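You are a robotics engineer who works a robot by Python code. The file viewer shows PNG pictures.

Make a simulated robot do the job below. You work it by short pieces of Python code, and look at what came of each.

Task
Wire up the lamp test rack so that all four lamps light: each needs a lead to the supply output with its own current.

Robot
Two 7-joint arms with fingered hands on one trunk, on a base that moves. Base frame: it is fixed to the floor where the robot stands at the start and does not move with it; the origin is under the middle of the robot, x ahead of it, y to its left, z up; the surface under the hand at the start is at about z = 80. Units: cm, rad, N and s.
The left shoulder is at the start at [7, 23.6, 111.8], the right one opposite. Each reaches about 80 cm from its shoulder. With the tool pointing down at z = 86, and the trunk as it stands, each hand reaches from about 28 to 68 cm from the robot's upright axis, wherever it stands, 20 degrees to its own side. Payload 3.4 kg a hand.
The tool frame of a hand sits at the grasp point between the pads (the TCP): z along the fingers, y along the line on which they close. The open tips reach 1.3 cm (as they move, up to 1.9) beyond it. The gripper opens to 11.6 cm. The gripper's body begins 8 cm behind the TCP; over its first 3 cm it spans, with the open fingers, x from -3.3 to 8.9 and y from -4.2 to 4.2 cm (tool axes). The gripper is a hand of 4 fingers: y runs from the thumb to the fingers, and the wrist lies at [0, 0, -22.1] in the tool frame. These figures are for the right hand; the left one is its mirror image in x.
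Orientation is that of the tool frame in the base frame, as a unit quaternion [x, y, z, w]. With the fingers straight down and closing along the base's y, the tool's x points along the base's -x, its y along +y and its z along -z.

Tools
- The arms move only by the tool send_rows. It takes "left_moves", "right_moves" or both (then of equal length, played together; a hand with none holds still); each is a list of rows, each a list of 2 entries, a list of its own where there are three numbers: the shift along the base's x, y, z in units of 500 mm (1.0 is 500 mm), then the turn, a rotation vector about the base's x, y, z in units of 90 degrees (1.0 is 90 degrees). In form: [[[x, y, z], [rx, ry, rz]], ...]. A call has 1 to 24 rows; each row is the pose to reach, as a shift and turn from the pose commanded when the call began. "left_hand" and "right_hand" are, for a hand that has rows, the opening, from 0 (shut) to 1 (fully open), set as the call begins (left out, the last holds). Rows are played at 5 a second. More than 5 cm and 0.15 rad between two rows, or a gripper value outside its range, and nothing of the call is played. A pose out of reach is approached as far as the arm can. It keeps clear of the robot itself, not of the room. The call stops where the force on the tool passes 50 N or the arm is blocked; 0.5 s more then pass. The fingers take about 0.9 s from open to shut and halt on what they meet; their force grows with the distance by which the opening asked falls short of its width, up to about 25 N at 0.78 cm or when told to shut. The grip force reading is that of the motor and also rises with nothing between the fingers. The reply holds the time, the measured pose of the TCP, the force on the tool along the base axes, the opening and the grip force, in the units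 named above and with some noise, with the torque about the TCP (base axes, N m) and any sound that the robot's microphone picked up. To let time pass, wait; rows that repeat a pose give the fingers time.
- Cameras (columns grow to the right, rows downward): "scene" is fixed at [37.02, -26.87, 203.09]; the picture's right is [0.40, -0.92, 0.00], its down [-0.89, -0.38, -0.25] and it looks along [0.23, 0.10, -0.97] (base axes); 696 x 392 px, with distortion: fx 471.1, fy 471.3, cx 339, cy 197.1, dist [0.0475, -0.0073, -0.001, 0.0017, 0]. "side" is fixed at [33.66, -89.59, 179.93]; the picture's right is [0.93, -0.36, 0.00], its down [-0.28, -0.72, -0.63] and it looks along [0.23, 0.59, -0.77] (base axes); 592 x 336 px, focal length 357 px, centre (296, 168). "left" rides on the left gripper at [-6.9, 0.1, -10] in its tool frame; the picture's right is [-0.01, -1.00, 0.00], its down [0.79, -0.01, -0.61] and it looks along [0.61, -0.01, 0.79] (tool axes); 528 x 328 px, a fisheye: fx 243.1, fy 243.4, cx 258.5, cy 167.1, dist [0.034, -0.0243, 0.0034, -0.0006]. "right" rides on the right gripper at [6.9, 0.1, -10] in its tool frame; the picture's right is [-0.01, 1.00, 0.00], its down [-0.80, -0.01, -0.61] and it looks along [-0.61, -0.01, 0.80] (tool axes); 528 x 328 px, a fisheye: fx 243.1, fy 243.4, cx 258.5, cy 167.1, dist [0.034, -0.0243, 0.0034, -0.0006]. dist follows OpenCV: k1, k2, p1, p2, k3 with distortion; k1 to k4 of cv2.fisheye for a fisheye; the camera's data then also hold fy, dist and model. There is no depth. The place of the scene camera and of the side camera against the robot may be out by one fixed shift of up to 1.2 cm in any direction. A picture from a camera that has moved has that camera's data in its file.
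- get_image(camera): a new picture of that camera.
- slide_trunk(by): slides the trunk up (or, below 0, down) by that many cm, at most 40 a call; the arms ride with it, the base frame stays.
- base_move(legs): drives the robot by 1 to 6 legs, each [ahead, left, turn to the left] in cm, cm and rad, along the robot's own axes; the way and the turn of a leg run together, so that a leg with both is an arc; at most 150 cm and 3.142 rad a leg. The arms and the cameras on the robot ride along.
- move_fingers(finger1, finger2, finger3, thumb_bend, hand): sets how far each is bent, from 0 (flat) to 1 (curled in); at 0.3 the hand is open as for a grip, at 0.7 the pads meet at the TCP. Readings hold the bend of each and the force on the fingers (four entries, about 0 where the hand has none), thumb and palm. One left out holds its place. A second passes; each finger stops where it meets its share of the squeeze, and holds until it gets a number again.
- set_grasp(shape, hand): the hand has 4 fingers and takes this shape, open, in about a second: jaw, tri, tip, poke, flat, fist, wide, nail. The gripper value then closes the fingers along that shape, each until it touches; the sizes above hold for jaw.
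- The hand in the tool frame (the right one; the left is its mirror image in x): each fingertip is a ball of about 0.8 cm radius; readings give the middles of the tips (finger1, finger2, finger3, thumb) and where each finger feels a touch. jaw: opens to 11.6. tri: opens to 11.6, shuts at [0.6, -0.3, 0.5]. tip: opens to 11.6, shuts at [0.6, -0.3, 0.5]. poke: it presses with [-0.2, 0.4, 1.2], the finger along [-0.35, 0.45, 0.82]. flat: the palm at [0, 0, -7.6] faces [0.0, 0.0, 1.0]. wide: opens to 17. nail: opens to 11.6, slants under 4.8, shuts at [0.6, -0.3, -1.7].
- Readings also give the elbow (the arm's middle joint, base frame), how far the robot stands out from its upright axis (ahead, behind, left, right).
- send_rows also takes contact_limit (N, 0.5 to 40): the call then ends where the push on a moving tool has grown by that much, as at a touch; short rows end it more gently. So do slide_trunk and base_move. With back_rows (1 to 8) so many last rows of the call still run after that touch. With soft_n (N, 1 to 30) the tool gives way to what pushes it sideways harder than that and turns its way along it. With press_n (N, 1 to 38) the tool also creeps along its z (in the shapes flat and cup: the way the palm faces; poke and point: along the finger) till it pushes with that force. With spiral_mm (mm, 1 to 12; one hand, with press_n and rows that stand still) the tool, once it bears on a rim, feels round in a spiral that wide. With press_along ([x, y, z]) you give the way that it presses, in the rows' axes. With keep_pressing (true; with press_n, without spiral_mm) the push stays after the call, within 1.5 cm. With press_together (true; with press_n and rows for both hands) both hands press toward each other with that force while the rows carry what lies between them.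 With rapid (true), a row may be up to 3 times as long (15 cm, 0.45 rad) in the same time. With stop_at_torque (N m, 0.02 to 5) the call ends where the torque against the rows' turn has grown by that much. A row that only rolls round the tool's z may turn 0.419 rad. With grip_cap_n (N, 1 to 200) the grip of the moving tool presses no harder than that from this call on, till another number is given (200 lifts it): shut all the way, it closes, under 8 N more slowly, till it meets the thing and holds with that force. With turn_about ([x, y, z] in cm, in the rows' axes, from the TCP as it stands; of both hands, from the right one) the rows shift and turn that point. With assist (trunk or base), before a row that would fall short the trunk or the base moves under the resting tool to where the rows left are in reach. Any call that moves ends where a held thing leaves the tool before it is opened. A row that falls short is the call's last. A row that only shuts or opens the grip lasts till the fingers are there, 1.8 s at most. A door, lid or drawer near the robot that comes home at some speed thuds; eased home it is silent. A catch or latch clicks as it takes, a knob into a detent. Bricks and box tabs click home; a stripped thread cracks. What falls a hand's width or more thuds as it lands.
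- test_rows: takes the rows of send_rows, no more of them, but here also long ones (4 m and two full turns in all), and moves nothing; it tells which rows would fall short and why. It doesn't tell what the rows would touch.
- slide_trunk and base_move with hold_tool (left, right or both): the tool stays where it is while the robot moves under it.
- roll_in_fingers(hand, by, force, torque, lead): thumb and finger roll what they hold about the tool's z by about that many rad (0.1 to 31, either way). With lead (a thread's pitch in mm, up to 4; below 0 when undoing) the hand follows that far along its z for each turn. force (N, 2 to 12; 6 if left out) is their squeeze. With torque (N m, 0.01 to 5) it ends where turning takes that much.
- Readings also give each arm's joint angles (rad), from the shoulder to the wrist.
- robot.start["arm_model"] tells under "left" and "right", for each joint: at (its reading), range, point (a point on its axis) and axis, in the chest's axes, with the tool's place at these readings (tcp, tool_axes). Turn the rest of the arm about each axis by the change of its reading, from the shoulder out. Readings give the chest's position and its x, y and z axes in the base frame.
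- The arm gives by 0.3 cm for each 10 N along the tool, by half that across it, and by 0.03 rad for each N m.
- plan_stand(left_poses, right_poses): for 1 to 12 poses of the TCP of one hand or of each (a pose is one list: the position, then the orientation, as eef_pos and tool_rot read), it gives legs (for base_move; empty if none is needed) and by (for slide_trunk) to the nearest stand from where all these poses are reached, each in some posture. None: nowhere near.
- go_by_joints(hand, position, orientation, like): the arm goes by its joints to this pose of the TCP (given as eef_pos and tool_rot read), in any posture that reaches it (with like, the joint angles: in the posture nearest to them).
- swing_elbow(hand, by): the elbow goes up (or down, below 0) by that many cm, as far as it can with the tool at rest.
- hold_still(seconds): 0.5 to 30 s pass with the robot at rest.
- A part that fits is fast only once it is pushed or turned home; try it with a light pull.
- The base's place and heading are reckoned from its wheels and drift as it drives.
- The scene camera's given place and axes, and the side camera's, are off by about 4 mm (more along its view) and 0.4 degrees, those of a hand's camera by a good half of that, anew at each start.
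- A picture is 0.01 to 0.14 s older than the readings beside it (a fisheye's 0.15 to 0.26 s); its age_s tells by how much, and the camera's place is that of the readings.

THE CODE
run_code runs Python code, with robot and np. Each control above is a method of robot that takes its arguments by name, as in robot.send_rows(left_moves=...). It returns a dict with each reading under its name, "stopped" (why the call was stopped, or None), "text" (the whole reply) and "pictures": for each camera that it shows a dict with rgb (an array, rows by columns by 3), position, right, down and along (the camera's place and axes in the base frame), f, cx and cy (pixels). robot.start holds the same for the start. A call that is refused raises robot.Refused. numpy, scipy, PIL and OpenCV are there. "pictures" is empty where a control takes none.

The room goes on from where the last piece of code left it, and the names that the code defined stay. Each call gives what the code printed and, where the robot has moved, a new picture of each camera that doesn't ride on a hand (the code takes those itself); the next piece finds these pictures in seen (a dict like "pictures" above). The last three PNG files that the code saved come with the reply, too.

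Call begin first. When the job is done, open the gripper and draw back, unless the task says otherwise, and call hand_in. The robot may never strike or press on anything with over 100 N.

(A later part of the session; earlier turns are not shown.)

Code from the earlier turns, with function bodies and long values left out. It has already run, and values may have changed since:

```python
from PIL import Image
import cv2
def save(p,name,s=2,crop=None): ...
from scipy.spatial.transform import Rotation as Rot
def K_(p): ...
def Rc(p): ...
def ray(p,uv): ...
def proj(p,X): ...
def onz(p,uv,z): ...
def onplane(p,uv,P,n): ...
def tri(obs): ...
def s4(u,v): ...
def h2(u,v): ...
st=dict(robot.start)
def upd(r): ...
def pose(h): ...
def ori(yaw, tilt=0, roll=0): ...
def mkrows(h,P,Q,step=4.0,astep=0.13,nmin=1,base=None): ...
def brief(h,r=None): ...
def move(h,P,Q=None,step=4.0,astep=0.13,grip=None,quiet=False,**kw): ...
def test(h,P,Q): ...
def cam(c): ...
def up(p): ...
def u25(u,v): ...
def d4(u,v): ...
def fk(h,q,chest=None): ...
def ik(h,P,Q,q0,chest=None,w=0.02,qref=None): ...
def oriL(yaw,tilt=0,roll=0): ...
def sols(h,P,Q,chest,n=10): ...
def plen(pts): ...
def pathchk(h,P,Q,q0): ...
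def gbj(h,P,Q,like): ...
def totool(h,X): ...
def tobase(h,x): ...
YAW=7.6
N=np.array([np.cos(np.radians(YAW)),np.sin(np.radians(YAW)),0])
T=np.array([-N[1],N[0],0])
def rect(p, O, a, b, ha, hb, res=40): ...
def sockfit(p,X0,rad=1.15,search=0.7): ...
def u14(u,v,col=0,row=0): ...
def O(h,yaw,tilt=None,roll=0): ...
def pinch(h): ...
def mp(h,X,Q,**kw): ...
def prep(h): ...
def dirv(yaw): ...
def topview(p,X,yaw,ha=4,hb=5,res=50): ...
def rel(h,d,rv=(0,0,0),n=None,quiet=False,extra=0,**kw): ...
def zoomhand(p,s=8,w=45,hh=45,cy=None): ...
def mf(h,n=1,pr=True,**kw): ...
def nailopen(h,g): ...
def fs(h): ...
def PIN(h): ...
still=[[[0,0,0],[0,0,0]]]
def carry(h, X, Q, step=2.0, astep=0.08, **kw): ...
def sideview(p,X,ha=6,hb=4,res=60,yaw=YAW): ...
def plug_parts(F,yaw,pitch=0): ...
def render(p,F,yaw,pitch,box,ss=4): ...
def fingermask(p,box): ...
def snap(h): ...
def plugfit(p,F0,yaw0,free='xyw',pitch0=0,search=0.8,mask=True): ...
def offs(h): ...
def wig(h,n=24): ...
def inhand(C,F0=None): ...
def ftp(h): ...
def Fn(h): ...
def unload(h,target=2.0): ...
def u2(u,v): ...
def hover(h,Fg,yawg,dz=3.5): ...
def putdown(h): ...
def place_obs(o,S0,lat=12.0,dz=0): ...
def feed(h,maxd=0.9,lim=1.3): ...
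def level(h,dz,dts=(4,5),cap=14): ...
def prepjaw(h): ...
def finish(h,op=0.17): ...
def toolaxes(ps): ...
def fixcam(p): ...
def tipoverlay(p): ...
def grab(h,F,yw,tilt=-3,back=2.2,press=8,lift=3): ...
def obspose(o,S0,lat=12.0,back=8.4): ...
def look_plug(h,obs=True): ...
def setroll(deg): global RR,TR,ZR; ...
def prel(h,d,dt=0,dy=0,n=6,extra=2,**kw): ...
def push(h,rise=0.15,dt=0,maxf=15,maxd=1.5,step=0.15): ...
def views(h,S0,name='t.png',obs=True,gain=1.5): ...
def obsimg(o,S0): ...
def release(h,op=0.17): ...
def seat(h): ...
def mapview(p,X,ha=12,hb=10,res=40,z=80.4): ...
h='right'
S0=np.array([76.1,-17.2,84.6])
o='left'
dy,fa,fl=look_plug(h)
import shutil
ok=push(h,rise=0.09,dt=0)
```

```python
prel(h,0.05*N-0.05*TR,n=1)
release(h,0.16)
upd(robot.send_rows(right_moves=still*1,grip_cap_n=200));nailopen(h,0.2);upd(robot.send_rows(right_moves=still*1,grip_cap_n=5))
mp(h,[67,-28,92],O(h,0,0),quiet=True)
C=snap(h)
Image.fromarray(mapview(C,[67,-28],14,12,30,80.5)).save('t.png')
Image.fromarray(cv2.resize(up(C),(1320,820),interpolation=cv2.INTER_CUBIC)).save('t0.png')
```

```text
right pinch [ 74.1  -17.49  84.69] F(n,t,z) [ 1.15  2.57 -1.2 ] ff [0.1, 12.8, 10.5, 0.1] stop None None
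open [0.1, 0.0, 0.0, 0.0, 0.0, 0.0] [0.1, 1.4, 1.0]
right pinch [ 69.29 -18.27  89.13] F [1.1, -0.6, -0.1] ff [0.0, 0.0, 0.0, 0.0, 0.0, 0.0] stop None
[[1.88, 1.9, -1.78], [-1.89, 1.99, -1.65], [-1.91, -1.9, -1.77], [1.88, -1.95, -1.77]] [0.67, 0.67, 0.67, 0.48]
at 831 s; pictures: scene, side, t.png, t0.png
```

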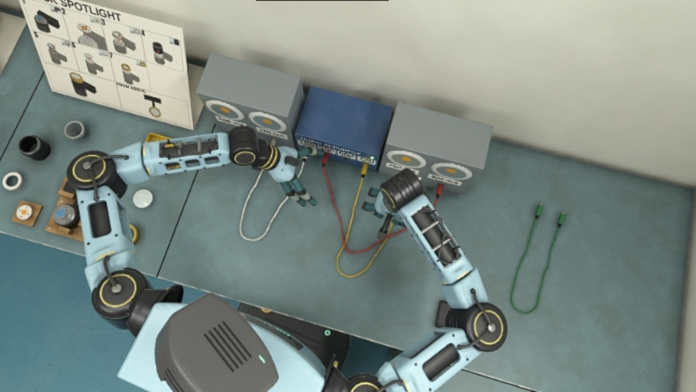

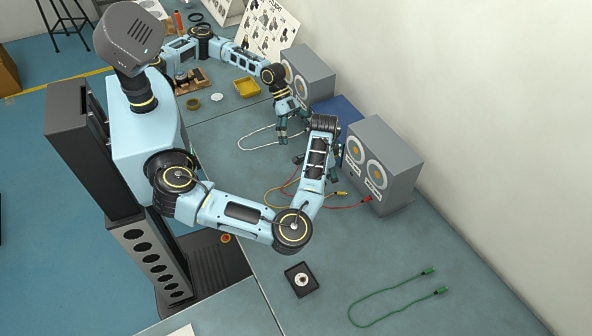

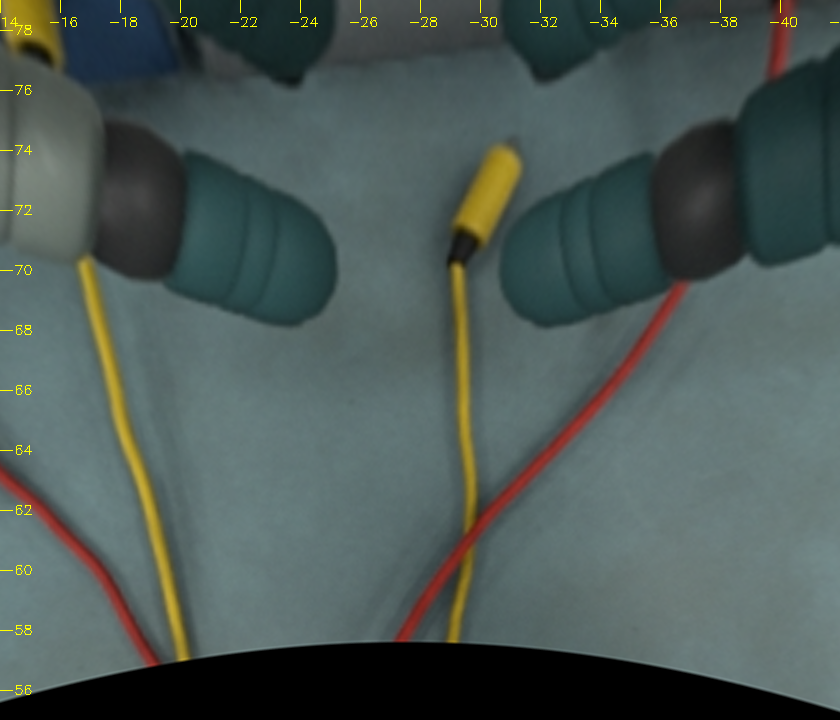

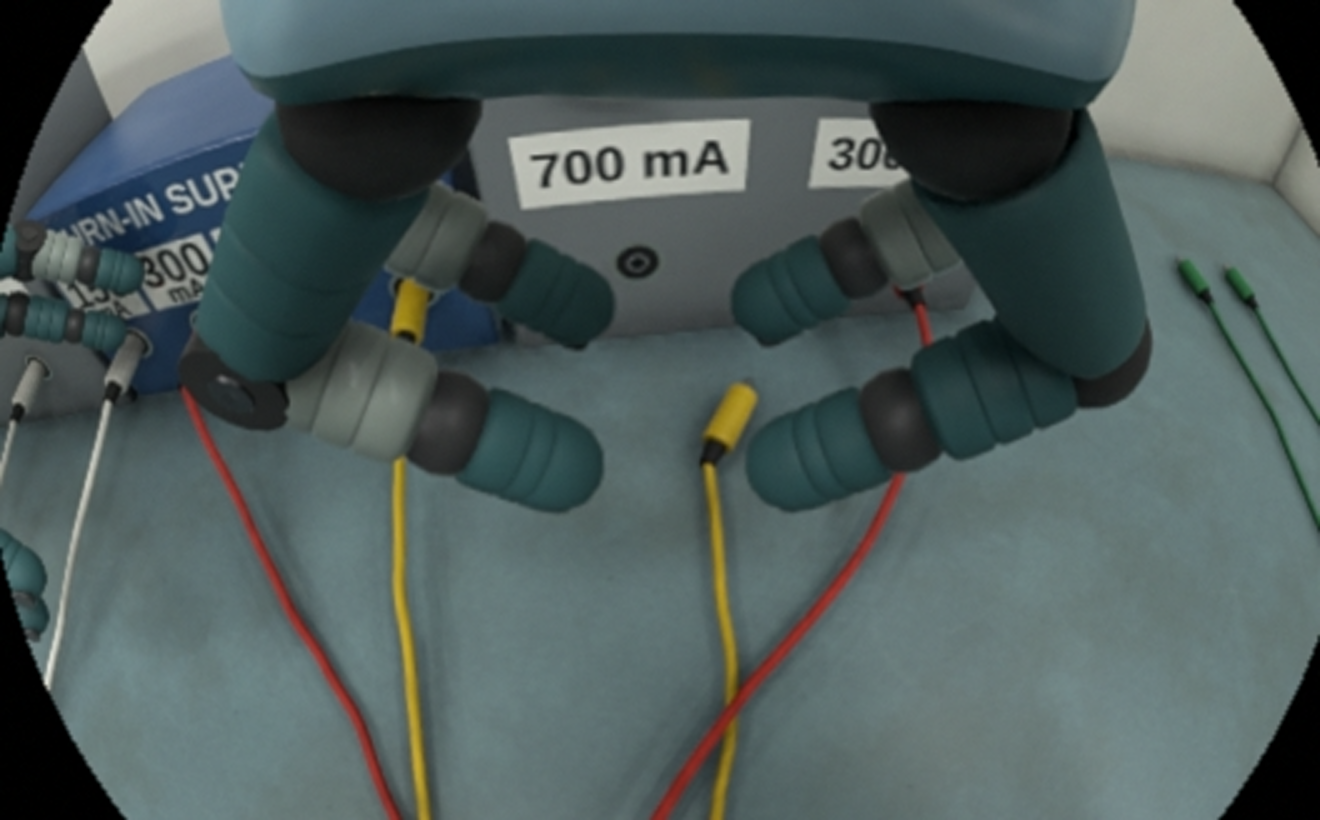

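```python
def dragcord(h,xy,yaw,d):
    upd(robot.send_rows(**{h+'_moves':still*1},grip_cap_n=200))
    upd(robot.set_grasp(shape='jaw',hand=h))
    upd(robot.send_rows(**{h+'_moves':still*4,h+'_hand':0.15}))
    Q=O(h,yaw,15);X=np.array([xy[0],xy[1],80.8]);RP=np.array([1.9 if h=='right' else -1.9,0,0.5])
    move(h,X+[0,0,6]-Q.apply(RP),Q,quiet=True)
    move(h,X+[0,0,1.2]-Q.apply(RP),Q,quiet=True,contact_limit=3)
    rel(h,[0,0,-1.6],n=12,contact_limit=2.0)
    upd(robot.send_rows(**{h+'_moves':still*5,h+'_hand':0.0},grip_cap_n=10));print(st[h+'_ft_force'])
    d=np.array([d[0],d[1],0.]);rel(h,d,n=min(24,int(np.linalg.norm(d)*2)+1))
    upd(robot.send_rows(**{h+'_moves':still*4,h+'_hand':0.15}))
    rel(h,[0,0,2],n=3,quiet=True);rel(h,[0,0,5],n=3,quiet=True)
    ready(h)
def ready(h):
    upd(robot.send_rows(**{h+'_moves':still*1},grip_cap_n=200));nailopen(h,0.2);upd(robot.send_rows(**{h+'_moves':still*1},grip_cap_n=5))
dragcord(h,[66.5,-29.5],2,[-5.5,0.6])
mp(h,[66,-29,90],O(h,0,0),quiet=True)
C=snap(h)
Image.fromarray(mapview(C,[67,-28],14,12,30,80.5)).save('t.png')
```

```text
right pinch [ 69.71 -29.34  84.18] F [0.2, -0.4, -0.8] ff [0.0, 0.0, 0.0, 0.0, 0.1, 0.0] stop stopped in row 10 (right hand): the force on the tool changed by as much as was asked; the commanded pose now lies on the row's line, as far along as the tool got
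[-0.5, -1.0, 0.1]
right pinch [ 64.42 -28.95  84.1 ] F [0.6, -0.1, 2.4] ff [0.0, 0.0, 0.1, 0.1, 0.0, 0.0] stop None
[[1.85, 2.03, -1.69], [-1.82, 2.03, -1.73], [-1.88, -1.86, -1.7], [1.94, -1.87, -1.72]] [0.66, 0.67, 0.67, 0.48]
at 857 s; pictures: scene, side, t.png
```

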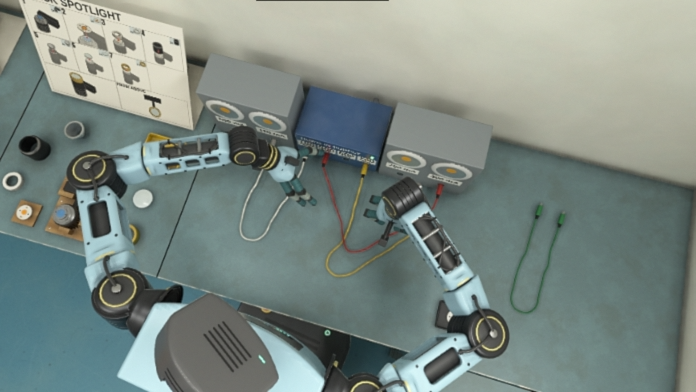

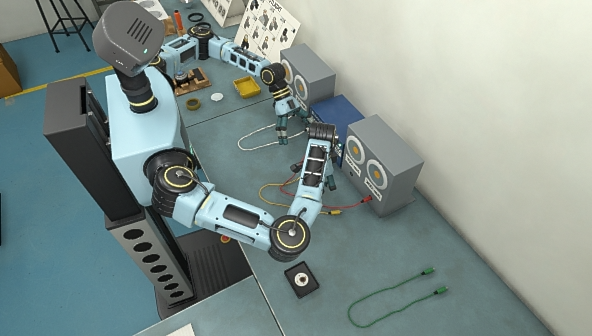

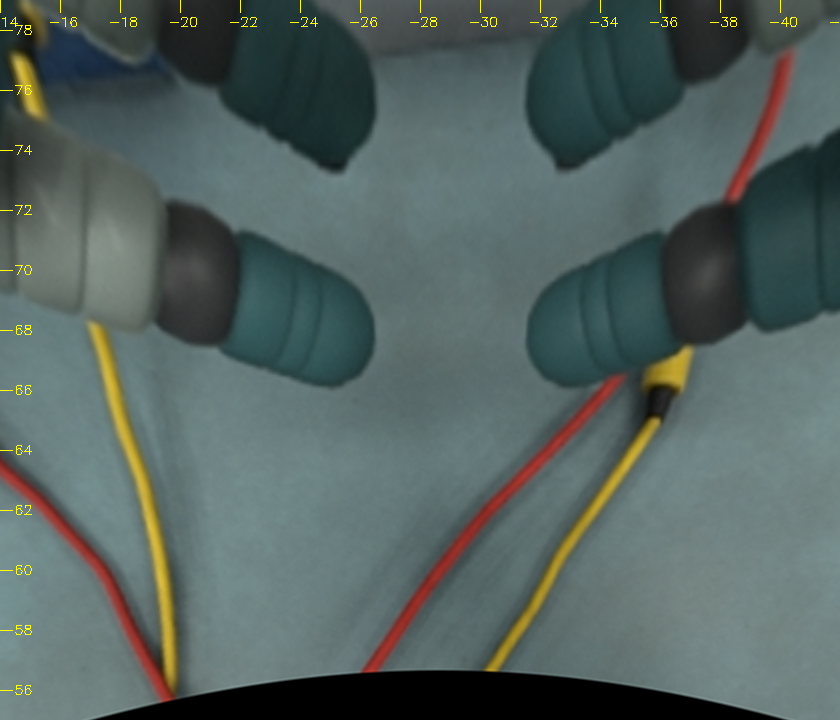

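```python
mp(h,[65,-36,90],O(h,-10,0),quiet=True)
C=snap(h)
Image.fromarray(mapview(C,[66,-34],12,12,32,80.5)).save('t.png')
Ob=cam('left');Image.fromarray(sideview(Ob,np.array([68,-36,83.]),12,5,50)).save('t0.png')
Image.fromarray(cv2.resize(up(C),(1320,820),interpolation=cv2.INTER_CUBIC)).save('t1.png')
```

```text
at 861 s; pictures: scene, side, t.png, t0.png, t1.png
```

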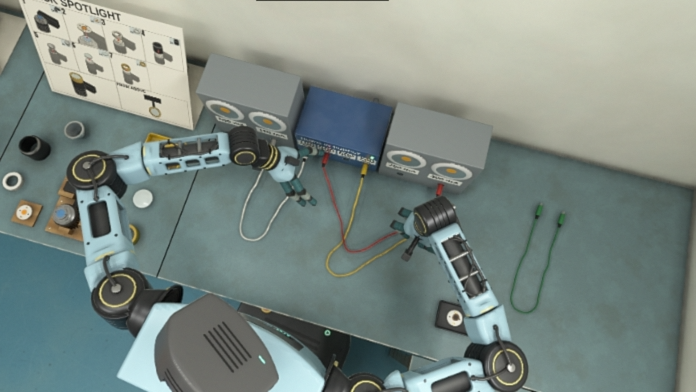

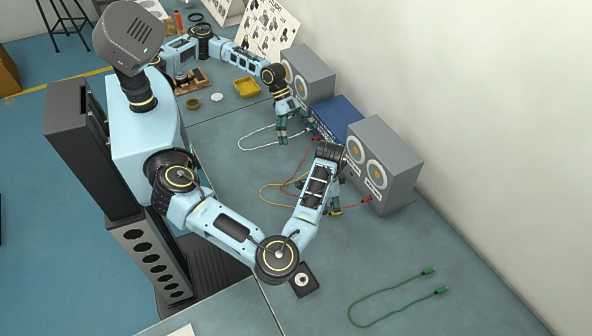

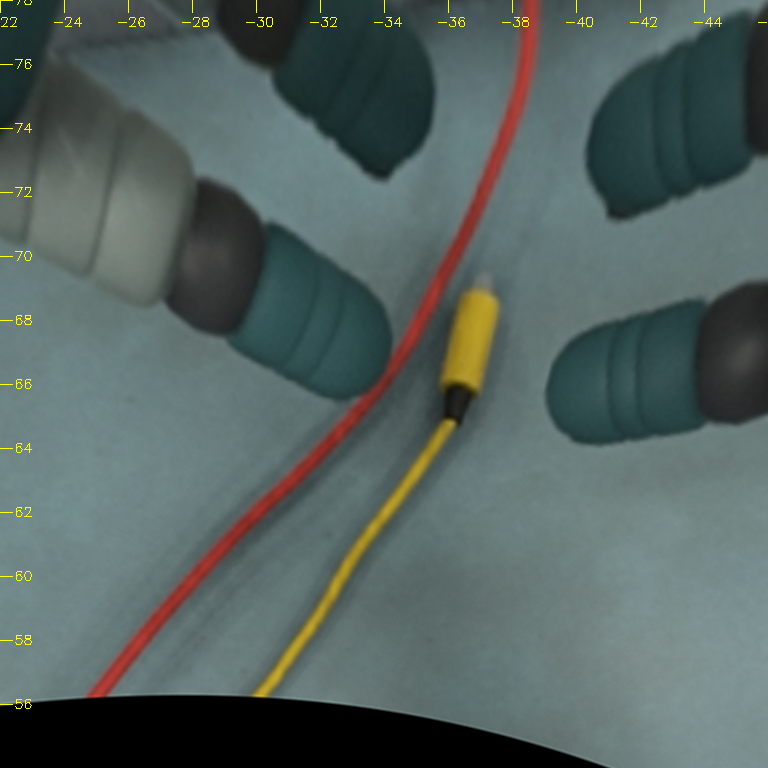

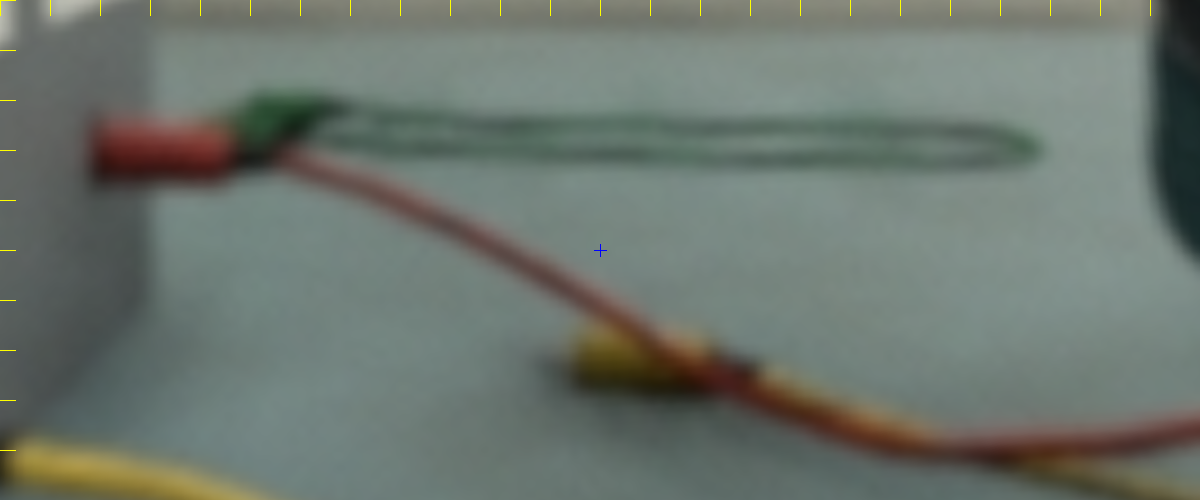

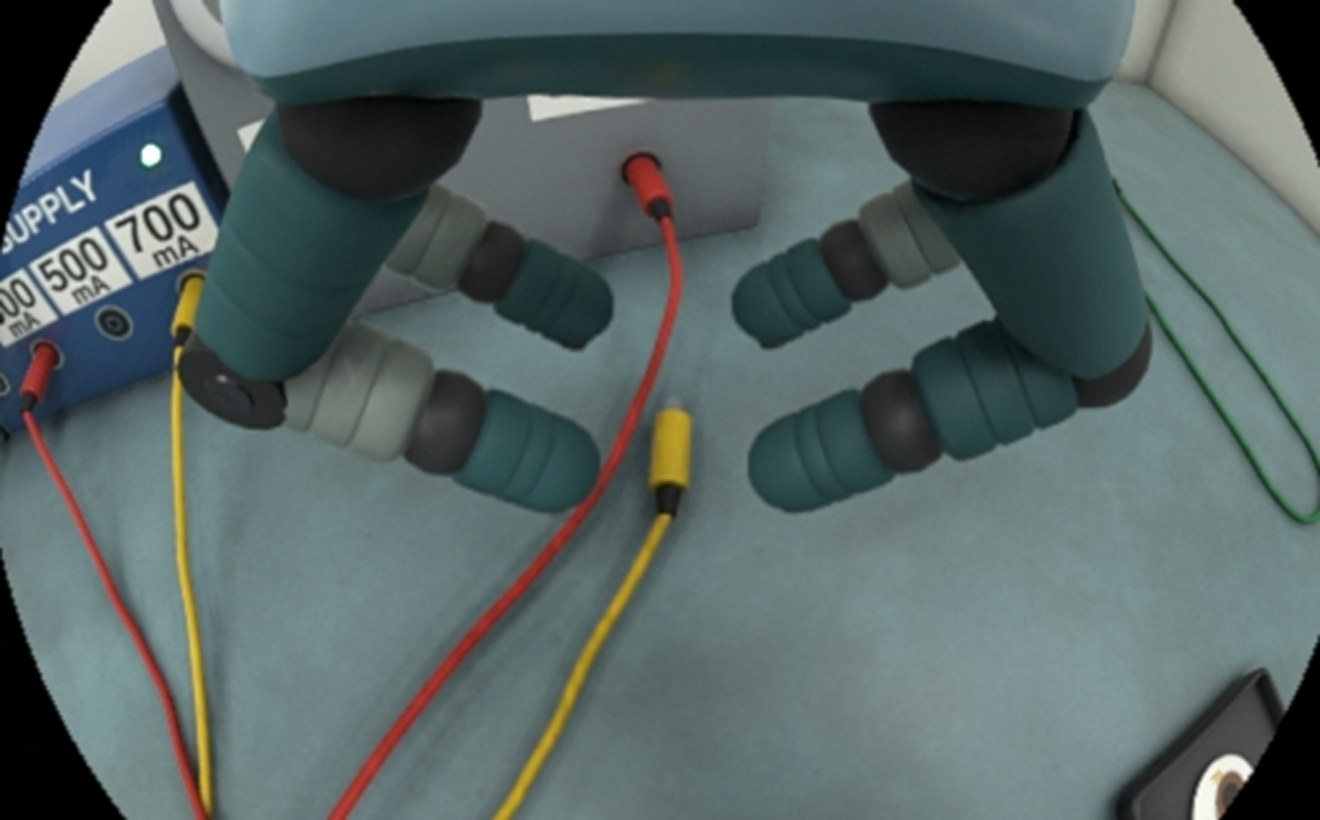

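```python
dragcord(h,[62.3,-34.2],-30,[-4,-3.5])
mp(h,[62,-37,90],O(h,-5,0),quiet=True)
C=snap(h)
Image.fromarray(mapview(C,[63,-36],12,12,32,80.5)).save('t.png')
```

```text
right pinch [ 64.96 -35.75  84.2 ] F [-0.7, -1.0, 0.1] ff [0.0, 0.1, 0.0, 0.0, 0.1, 0.0] stop stopped in row 10 (right hand): the force on the tool changed by as much as was asked; the commanded pose now lies on the row's line, as far along as the tool got
[0.7, 0.9, 4.2]
right pinch [ 61.19 -39.05  84.33] F [-0.1, 2.7, 3.5] ff [0.0, 0.1, 0.0, 0.1, 0.1, 0.0] stop None
[[1.91, 1.84, -1.73], [-1.84, 1.86, -1.77], [-1.84, -1.89, -1.89], [1.94, -1.89, -1.72]] [0.67, 0.67, 0.67, 0.48]
at 885 s; pictures: scene, side, t.png
```

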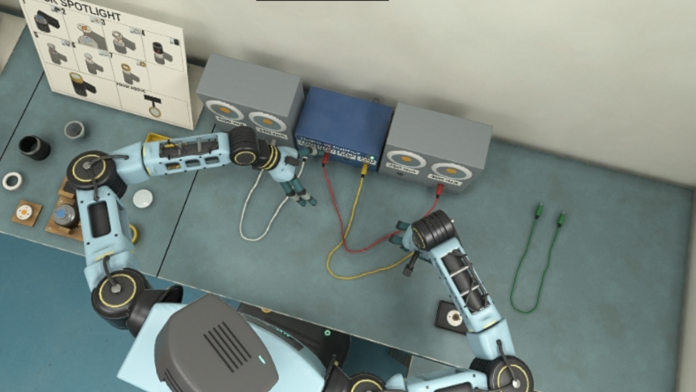

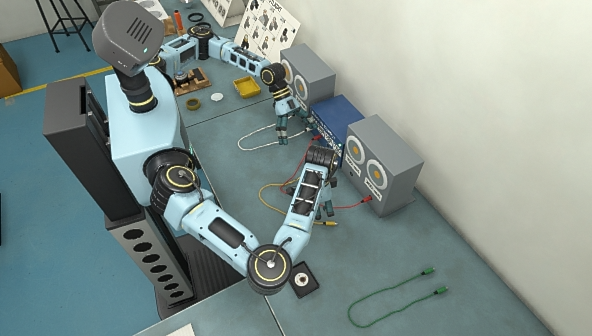

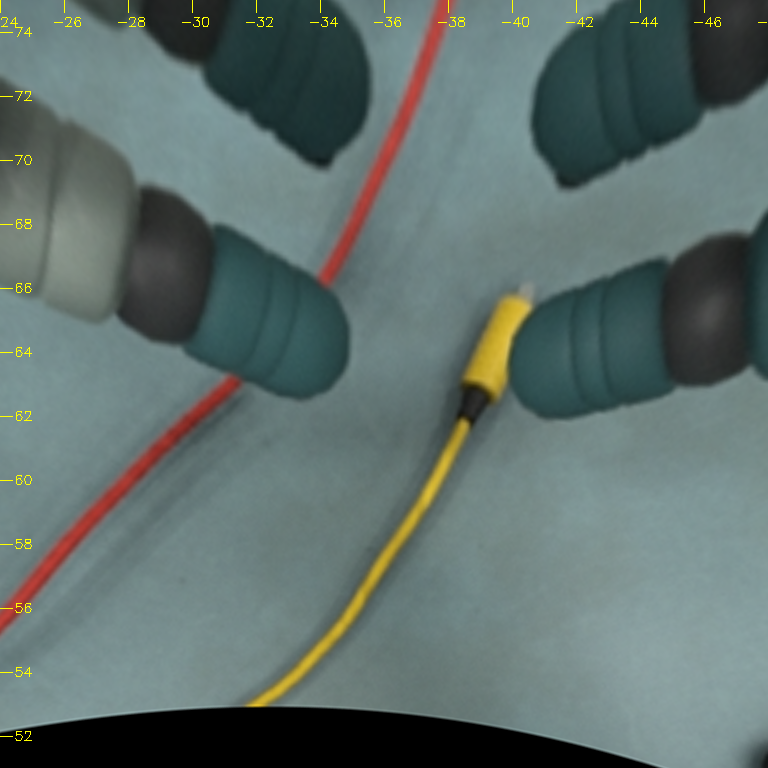

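```python
F,yw=hover(h,[65.3,-40.1],-25)
```

```text
plug face [ 65.22 -40.09  80.6 ] yaw -25.7 cost 859 joints [0.99, 1.049, -1.171, 1.881, 1.272, -1.541, -0.351] stop None
at 888 s; pictures: scene, side, t.png
```

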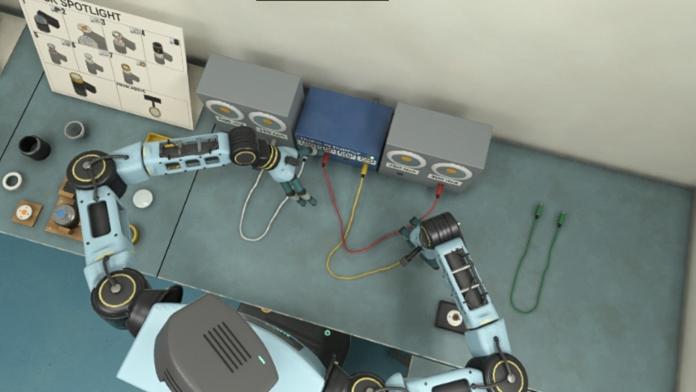

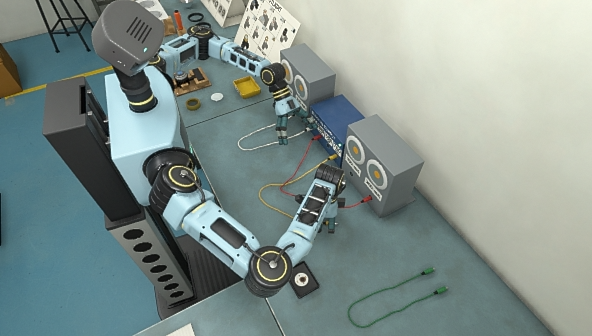

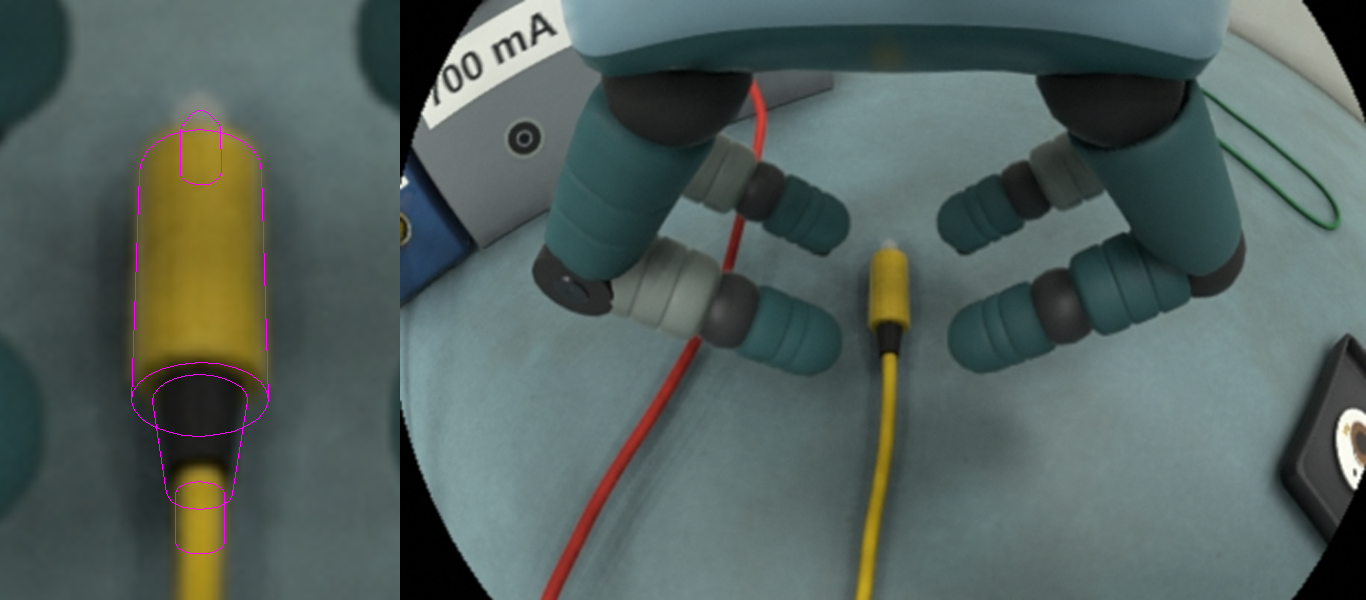

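```python
grab(h,F,-25.2,-3,lift=3)
for i in range(2):
    upd(robot.hold_still(seconds=0.5));offs(h)
```

```text
touch z 80.94 [0.0, 1.0, 0.3, 0.0, 0.0, 0.0] axial err 0.05 lat err -0.12 yaw err -0.7
[0.1, 3.4, 4.4, 0.0, 0.0, 0.0]
   dz 0.3 tipz -1.82 touchz -1.52 gap 2.43 ff [0.2, 5.5, 5.5, 0.0, 0.0] motor 4.7 F [-0.3, 0.4, 7.5]
   dz 0.07 tipz -1.82 touchz -1.75 gap 2.44 ff [0.0, 3.6, 3.7, 0.1, 0.0] motor 4.6 F [-0.6, -0.3, -0.2]
   dz 0.15 tipz -1.82 touchz -1.67 gap 2.44 ff [0.0, 3.6, 3.6, 0.0, 0.0] motor 5.0 F [-0.2, 0.7, 0.3]
   dz 0.11 tipz -1.82 touchz -1.71 gap 2.44 ff [0.1, 3.6, 3.6, 0.0, 0.1] motor 5.3 F [-0.6, 0.5, 0.3]
at 900 s; pictures: scene, side, t0.png
```

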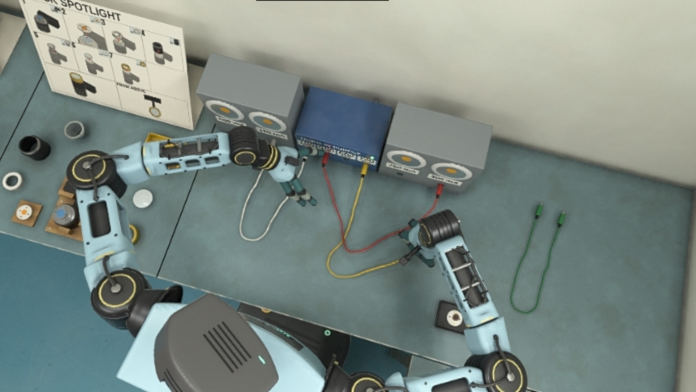

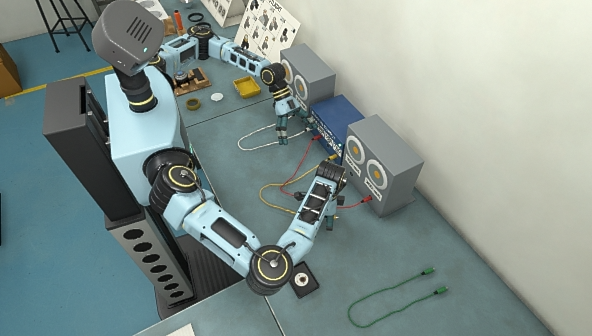

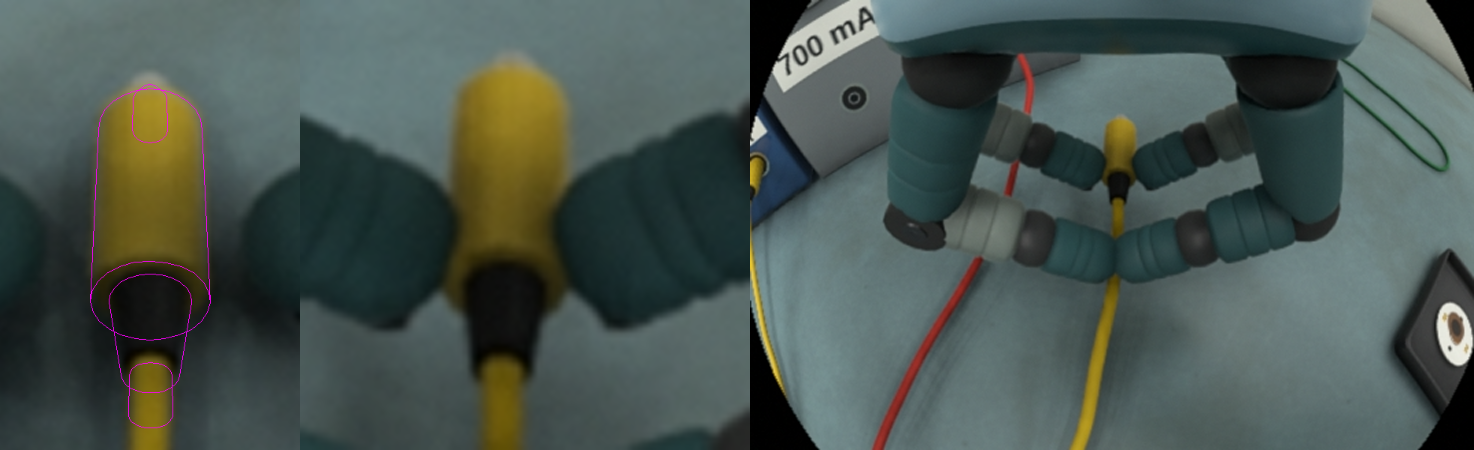

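```python
S0=np.array([77.32,-26.54,84.6])
carry(h,[65,-33,86.5],O(h,-8,0),step=1.5,astep=0.06)
carry(h,S0-7*N+[0,0,0.05],O(h,YAW,0),step=1.5,astep=0.06);offs(h)
P,Q=obspose(o,S0,15.5);test(o,P+[0,0,3],Q)
setroll(-30);Qr=RR*O(h,YAW,3);print(Qr.apply([0,0,-1]));test(h,S0-2*N-Qr.apply(PIN(h)),Qr)
setroll(0)
place_obs(o,S0,15.5,dz=2.5)
dy,fa,fl=look_plug(h)
```

```text
right pinch [ 64.99 -33.05  86.65] F [0.8, -0.1, -0.3] ff [0.0, 3.5, 3.5, 0.1] stop None
right pinch [ 70.44 -27.31  84.43] F [-0.2, 0.6, -0.3] ff [0.0, 3.4, 3.4, 0.0] stop None
   dz 0.12 tipz -1.83 touchz -1.71 gap 2.41 ff [0.0, 3.4, 3.4, 0.0, 0.0] motor 5.0 F [-0.2, 0.6, -0.3]
every row is in reach
left fingertips at the last pose, as now bent (base frame): [[60.3, -13.0, 87.3], [61.1, -15.8, 89.7], [73.8, -12.1, 89.8], [73.0, -9.3, 87.4]]
[-0.12  0.49  0.86]
every row is in reach
right fingertips at the last pose, as now bent (base frame): [[71.5, -26.9, 83.9], [75.2, -25.8, 84.0], [75.5, -27.9, 85.2], [71.7, -28.0, 84.5]]
left p [ 66.94 -12.66  88.3 ] z [ 0.17 -0.62 -0.76] y [-0.96 -0.27 -0.  ] F [-0.2, -0.2, -1.0] w 11.54 ff 0.1 stop None t 906.8
own fit: face rel pinch (n,t,z) [ 2.17 -0.1  -0.1 ] yaw in hand -1.7 375
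at 908 s; pictures: scene, side, t.png
```

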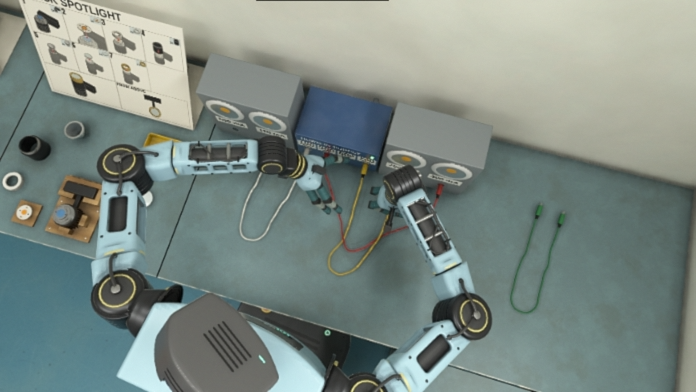

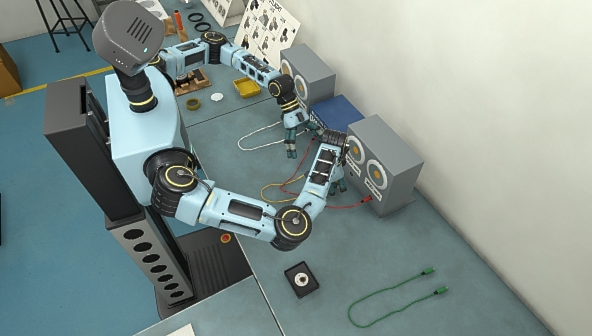

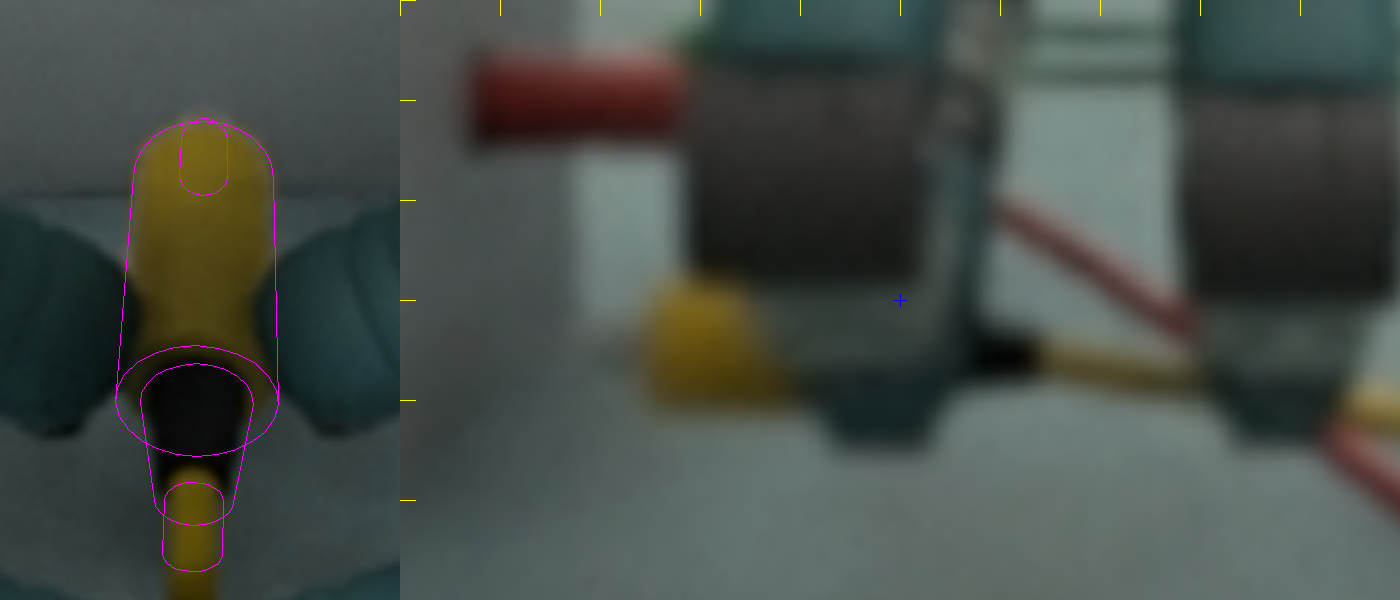

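```python
Q0=O(h,YAW-dy,2)
carry(h,S0-4.0*N+0.02*T+[0,0,0.05],Q0,step=0.8,astep=0.03);offs(h)
C,Ob=views(h,S0)
```

```text
right pinch [ 73.25 -26.92  84.51] F [0.6, -0.2, -0.1] ff [0.1, 3.5, 3.4, 0.1] stop None
   dz 0.09 tipz -1.83 touchz -1.75 gap 2.41 ff [0.1, 3.5, 3.4, 0.1, 0.0] motor 5.2 F [0.6, -0.2, -0.1]
socket in own cam [ 77.32 -26.54  84.6 ] 0.46 pinch rel (n,t,z) [-4.07  0.13 -0.08] meanF [0.04, 0.31, -0.5]
at 910 s; pictures: scene, side, t.png
```

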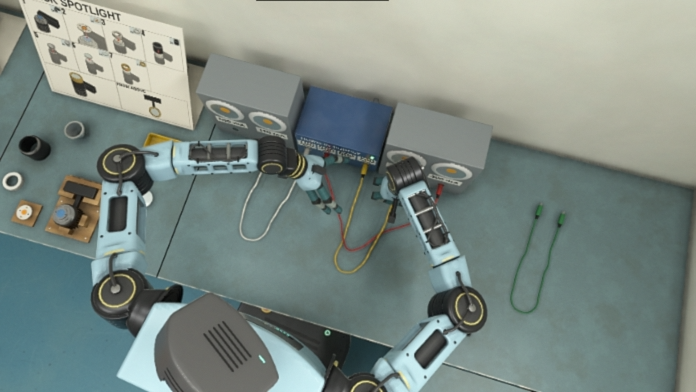

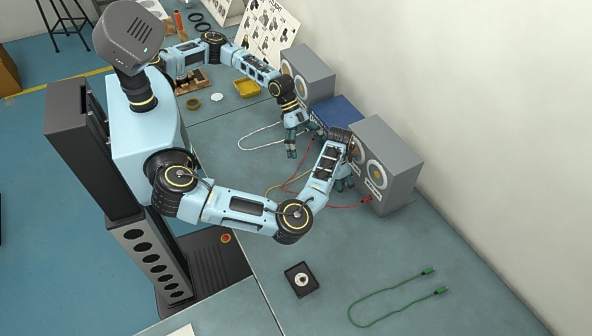

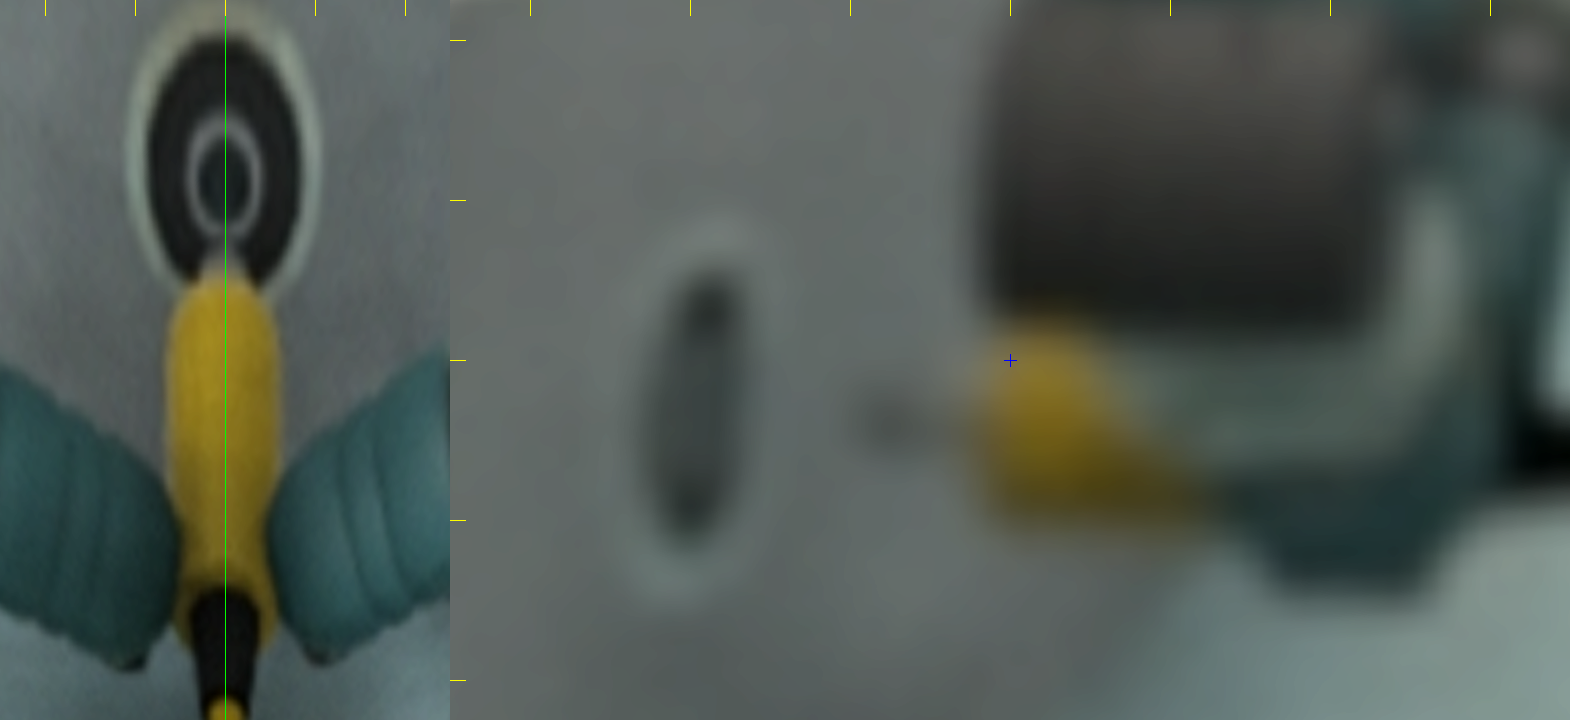

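```python
def proll(h,deg,d=(0,0,0),n=10):
    p,q=pose(h);off=q.apply(PIN(h));rv=N*np.radians(deg);rows=[]
    for i in range(1,n+1):
        f=i/n;sh=np.array(d,float)*f+off-Rot.from_rotvec(rv*f).apply(off)
        rows.append([list(sh/50),list(rv*f/(np.pi/2))])
    r=upd(robot.send_rows(**{h+'_moves':rows+[rows[-1]]*2}));print(pinch(h),st[h+'_ft_force'],r['stopped'])
proll(h,-30,[0,0,0.08]);setroll(-30);offs(h)
prel(h,0.4*N,n=3)
C,Ob=views(h,S0)
Image.fromarray(cv2.resize(up(Ob),(1320,820),interpolation=cv2.INTER_CUBIC)).save('t0.png')
```

```text
[ 73.41 -26.85  84.69] [0.4, -1.2, -0.1] None
   dz 0.24 tipz -1.83 touchz -1.59 gap 2.41 ff [0.0, 3.3, 3.4, 0.0, 0.0] motor 5.1 F [0.4, -1.2, -0.1]
right pinch [ 73.74 -27.01  84.61] F(n,t,z) [ 0.34 -0.45 -0.3 ] ff [0.1, 3.2, 3.4, 0.0] stop None None
socket in own cam [ 77.32 -26.54  84.6 ] 0.59 pinch rel (n,t,z) [-3.62  0.02  0.03] meanF [-0.33, 0.17, 0.35]
at 914 s; pictures: scene, side, t.png, t0.png
```

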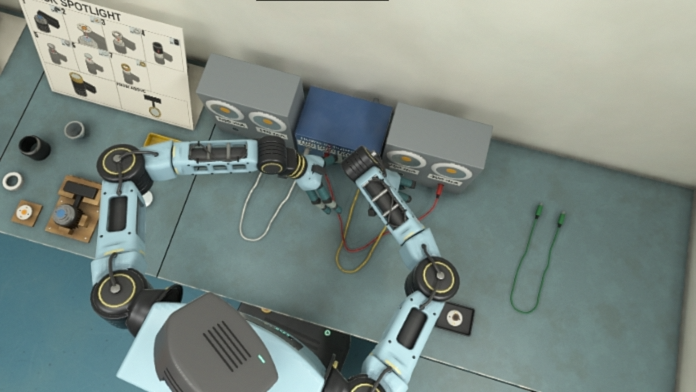

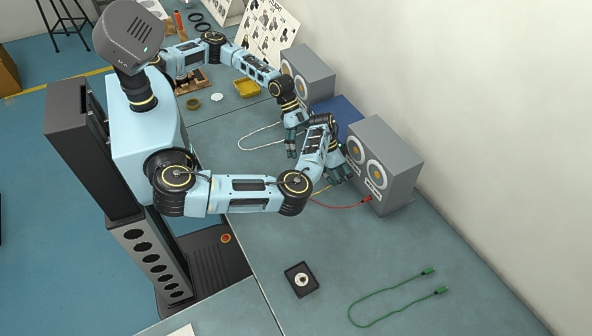

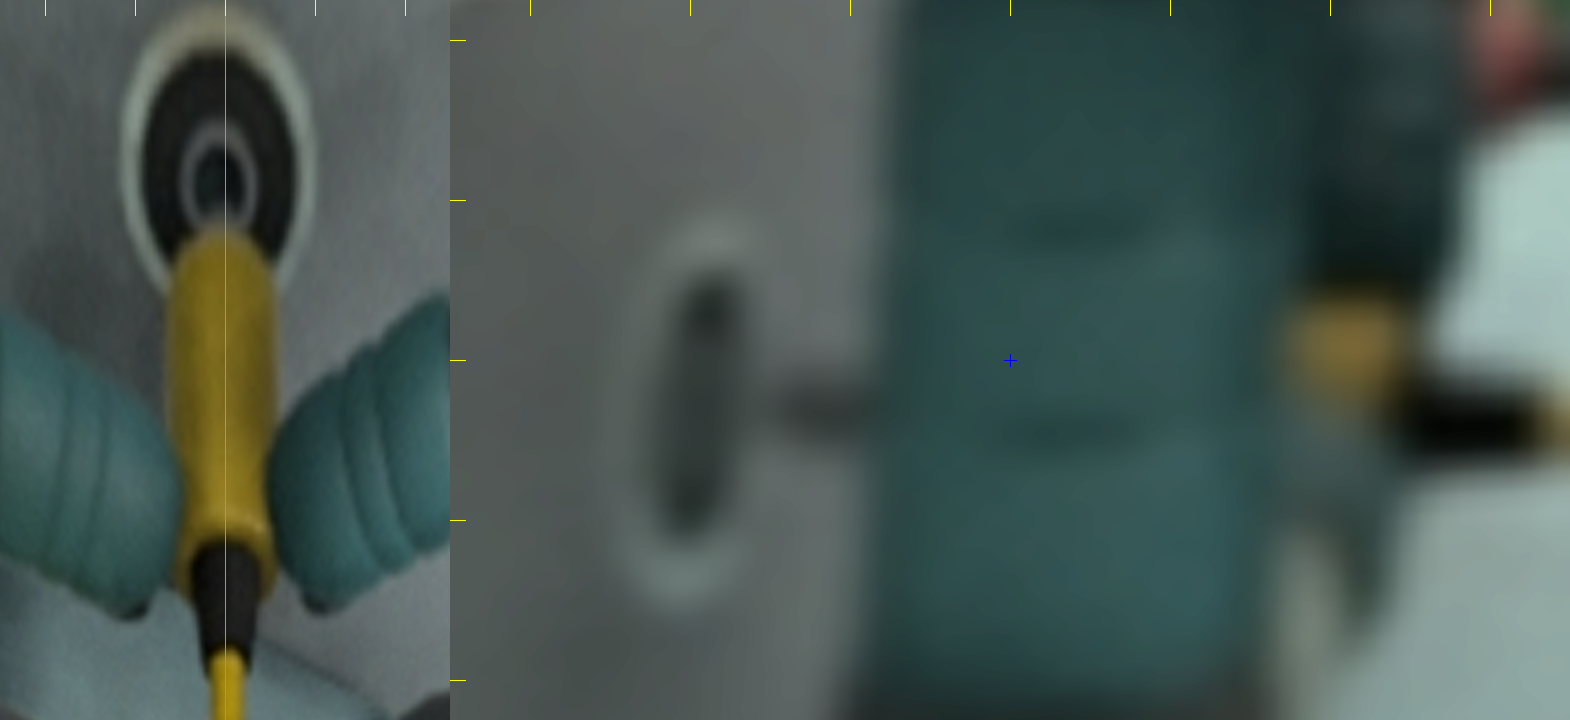

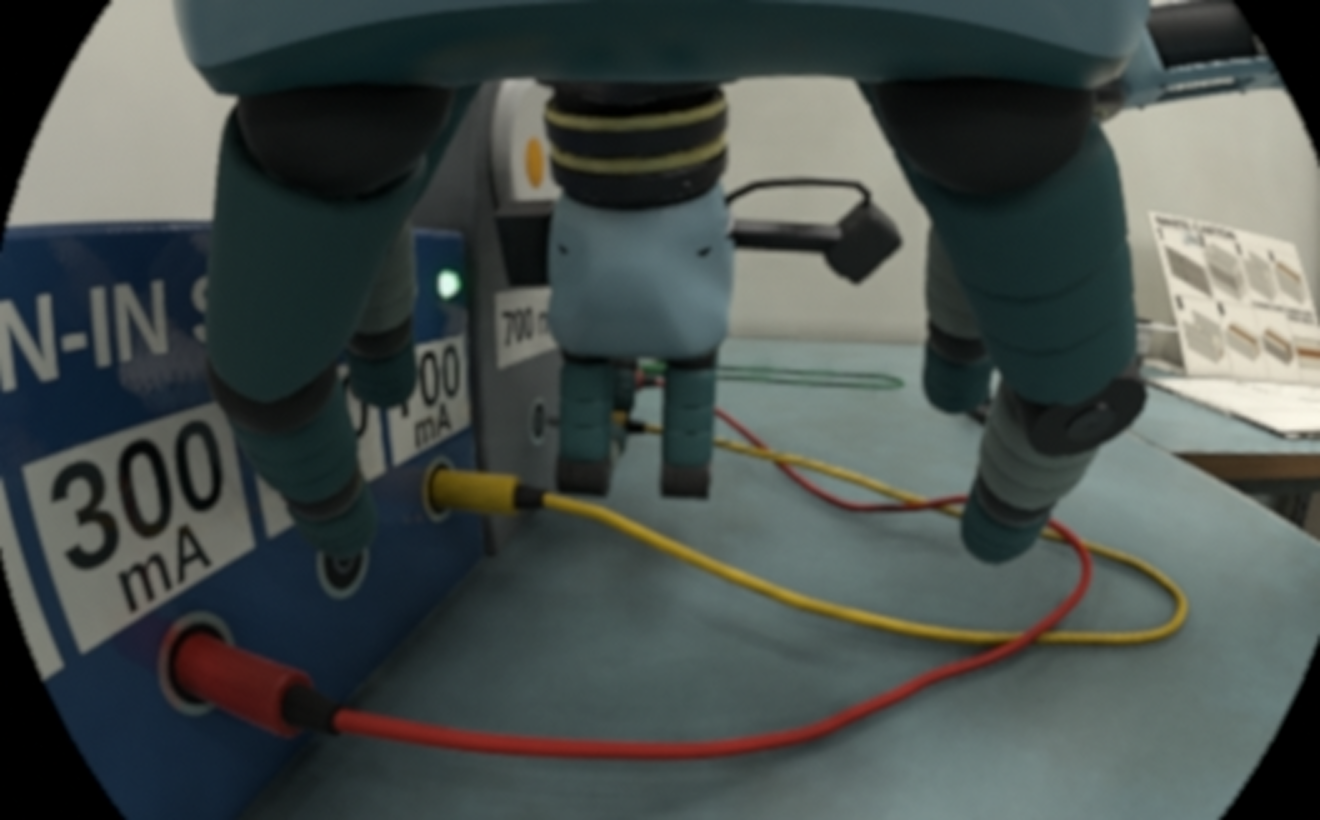

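```python
prel(h,0.25*N+0.02*TR,n=2)
feed(h,maxd=0.8,lim=1.0);offs(h)
for i in range(2):
    upd(robot.hold_still(seconds=0.5));offs(h)
C,Ob=views(h,S0)
```

```text
right pinch [ 74.   -26.91  84.65] F(n,t,z) [-0.32 -0.16  0.  ] ff [0.1, 3.3, 3.3, 0.0] stop None None
fed 0.4 [0.0, -0.1, -0.5, -1.6]
   F [-1.61  0.02 -0.33] M about pinch (Ncm) [-0.04 -1.08  0.39] tilt 2.4
   dz 0.26 tipz -1.83 touchz -1.57 gap 2.41 ff [0.0, 3.4, 3.3, 0.1, 0.0] motor 5.4 F [-1.8, -0.6, -0.1]
   dz 0.23 tipz -1.83 touchz -1.6 gap 2.41 ff [0.0, 3.5, 3.3, 0.0, 0.0] motor 4.9 F [-2.2, -0.1, 0.4]
   dz 0.27 tipz -1.83 touchz -1.56 gap 2.41 ff [0.0, 3.5, 3.3, 0.0, 0.0] motor 5.0 F [-2.4, -0.4, 0.0]
socket in own cam [ 77.32 -26.54  84.6 ] 0.52 pinch rel (n,t,z) [-2.98  0.02 -0.06] meanF [-2.15, -0.25, -0.61]
at 920 s; pictures: scene, side, t.png
```

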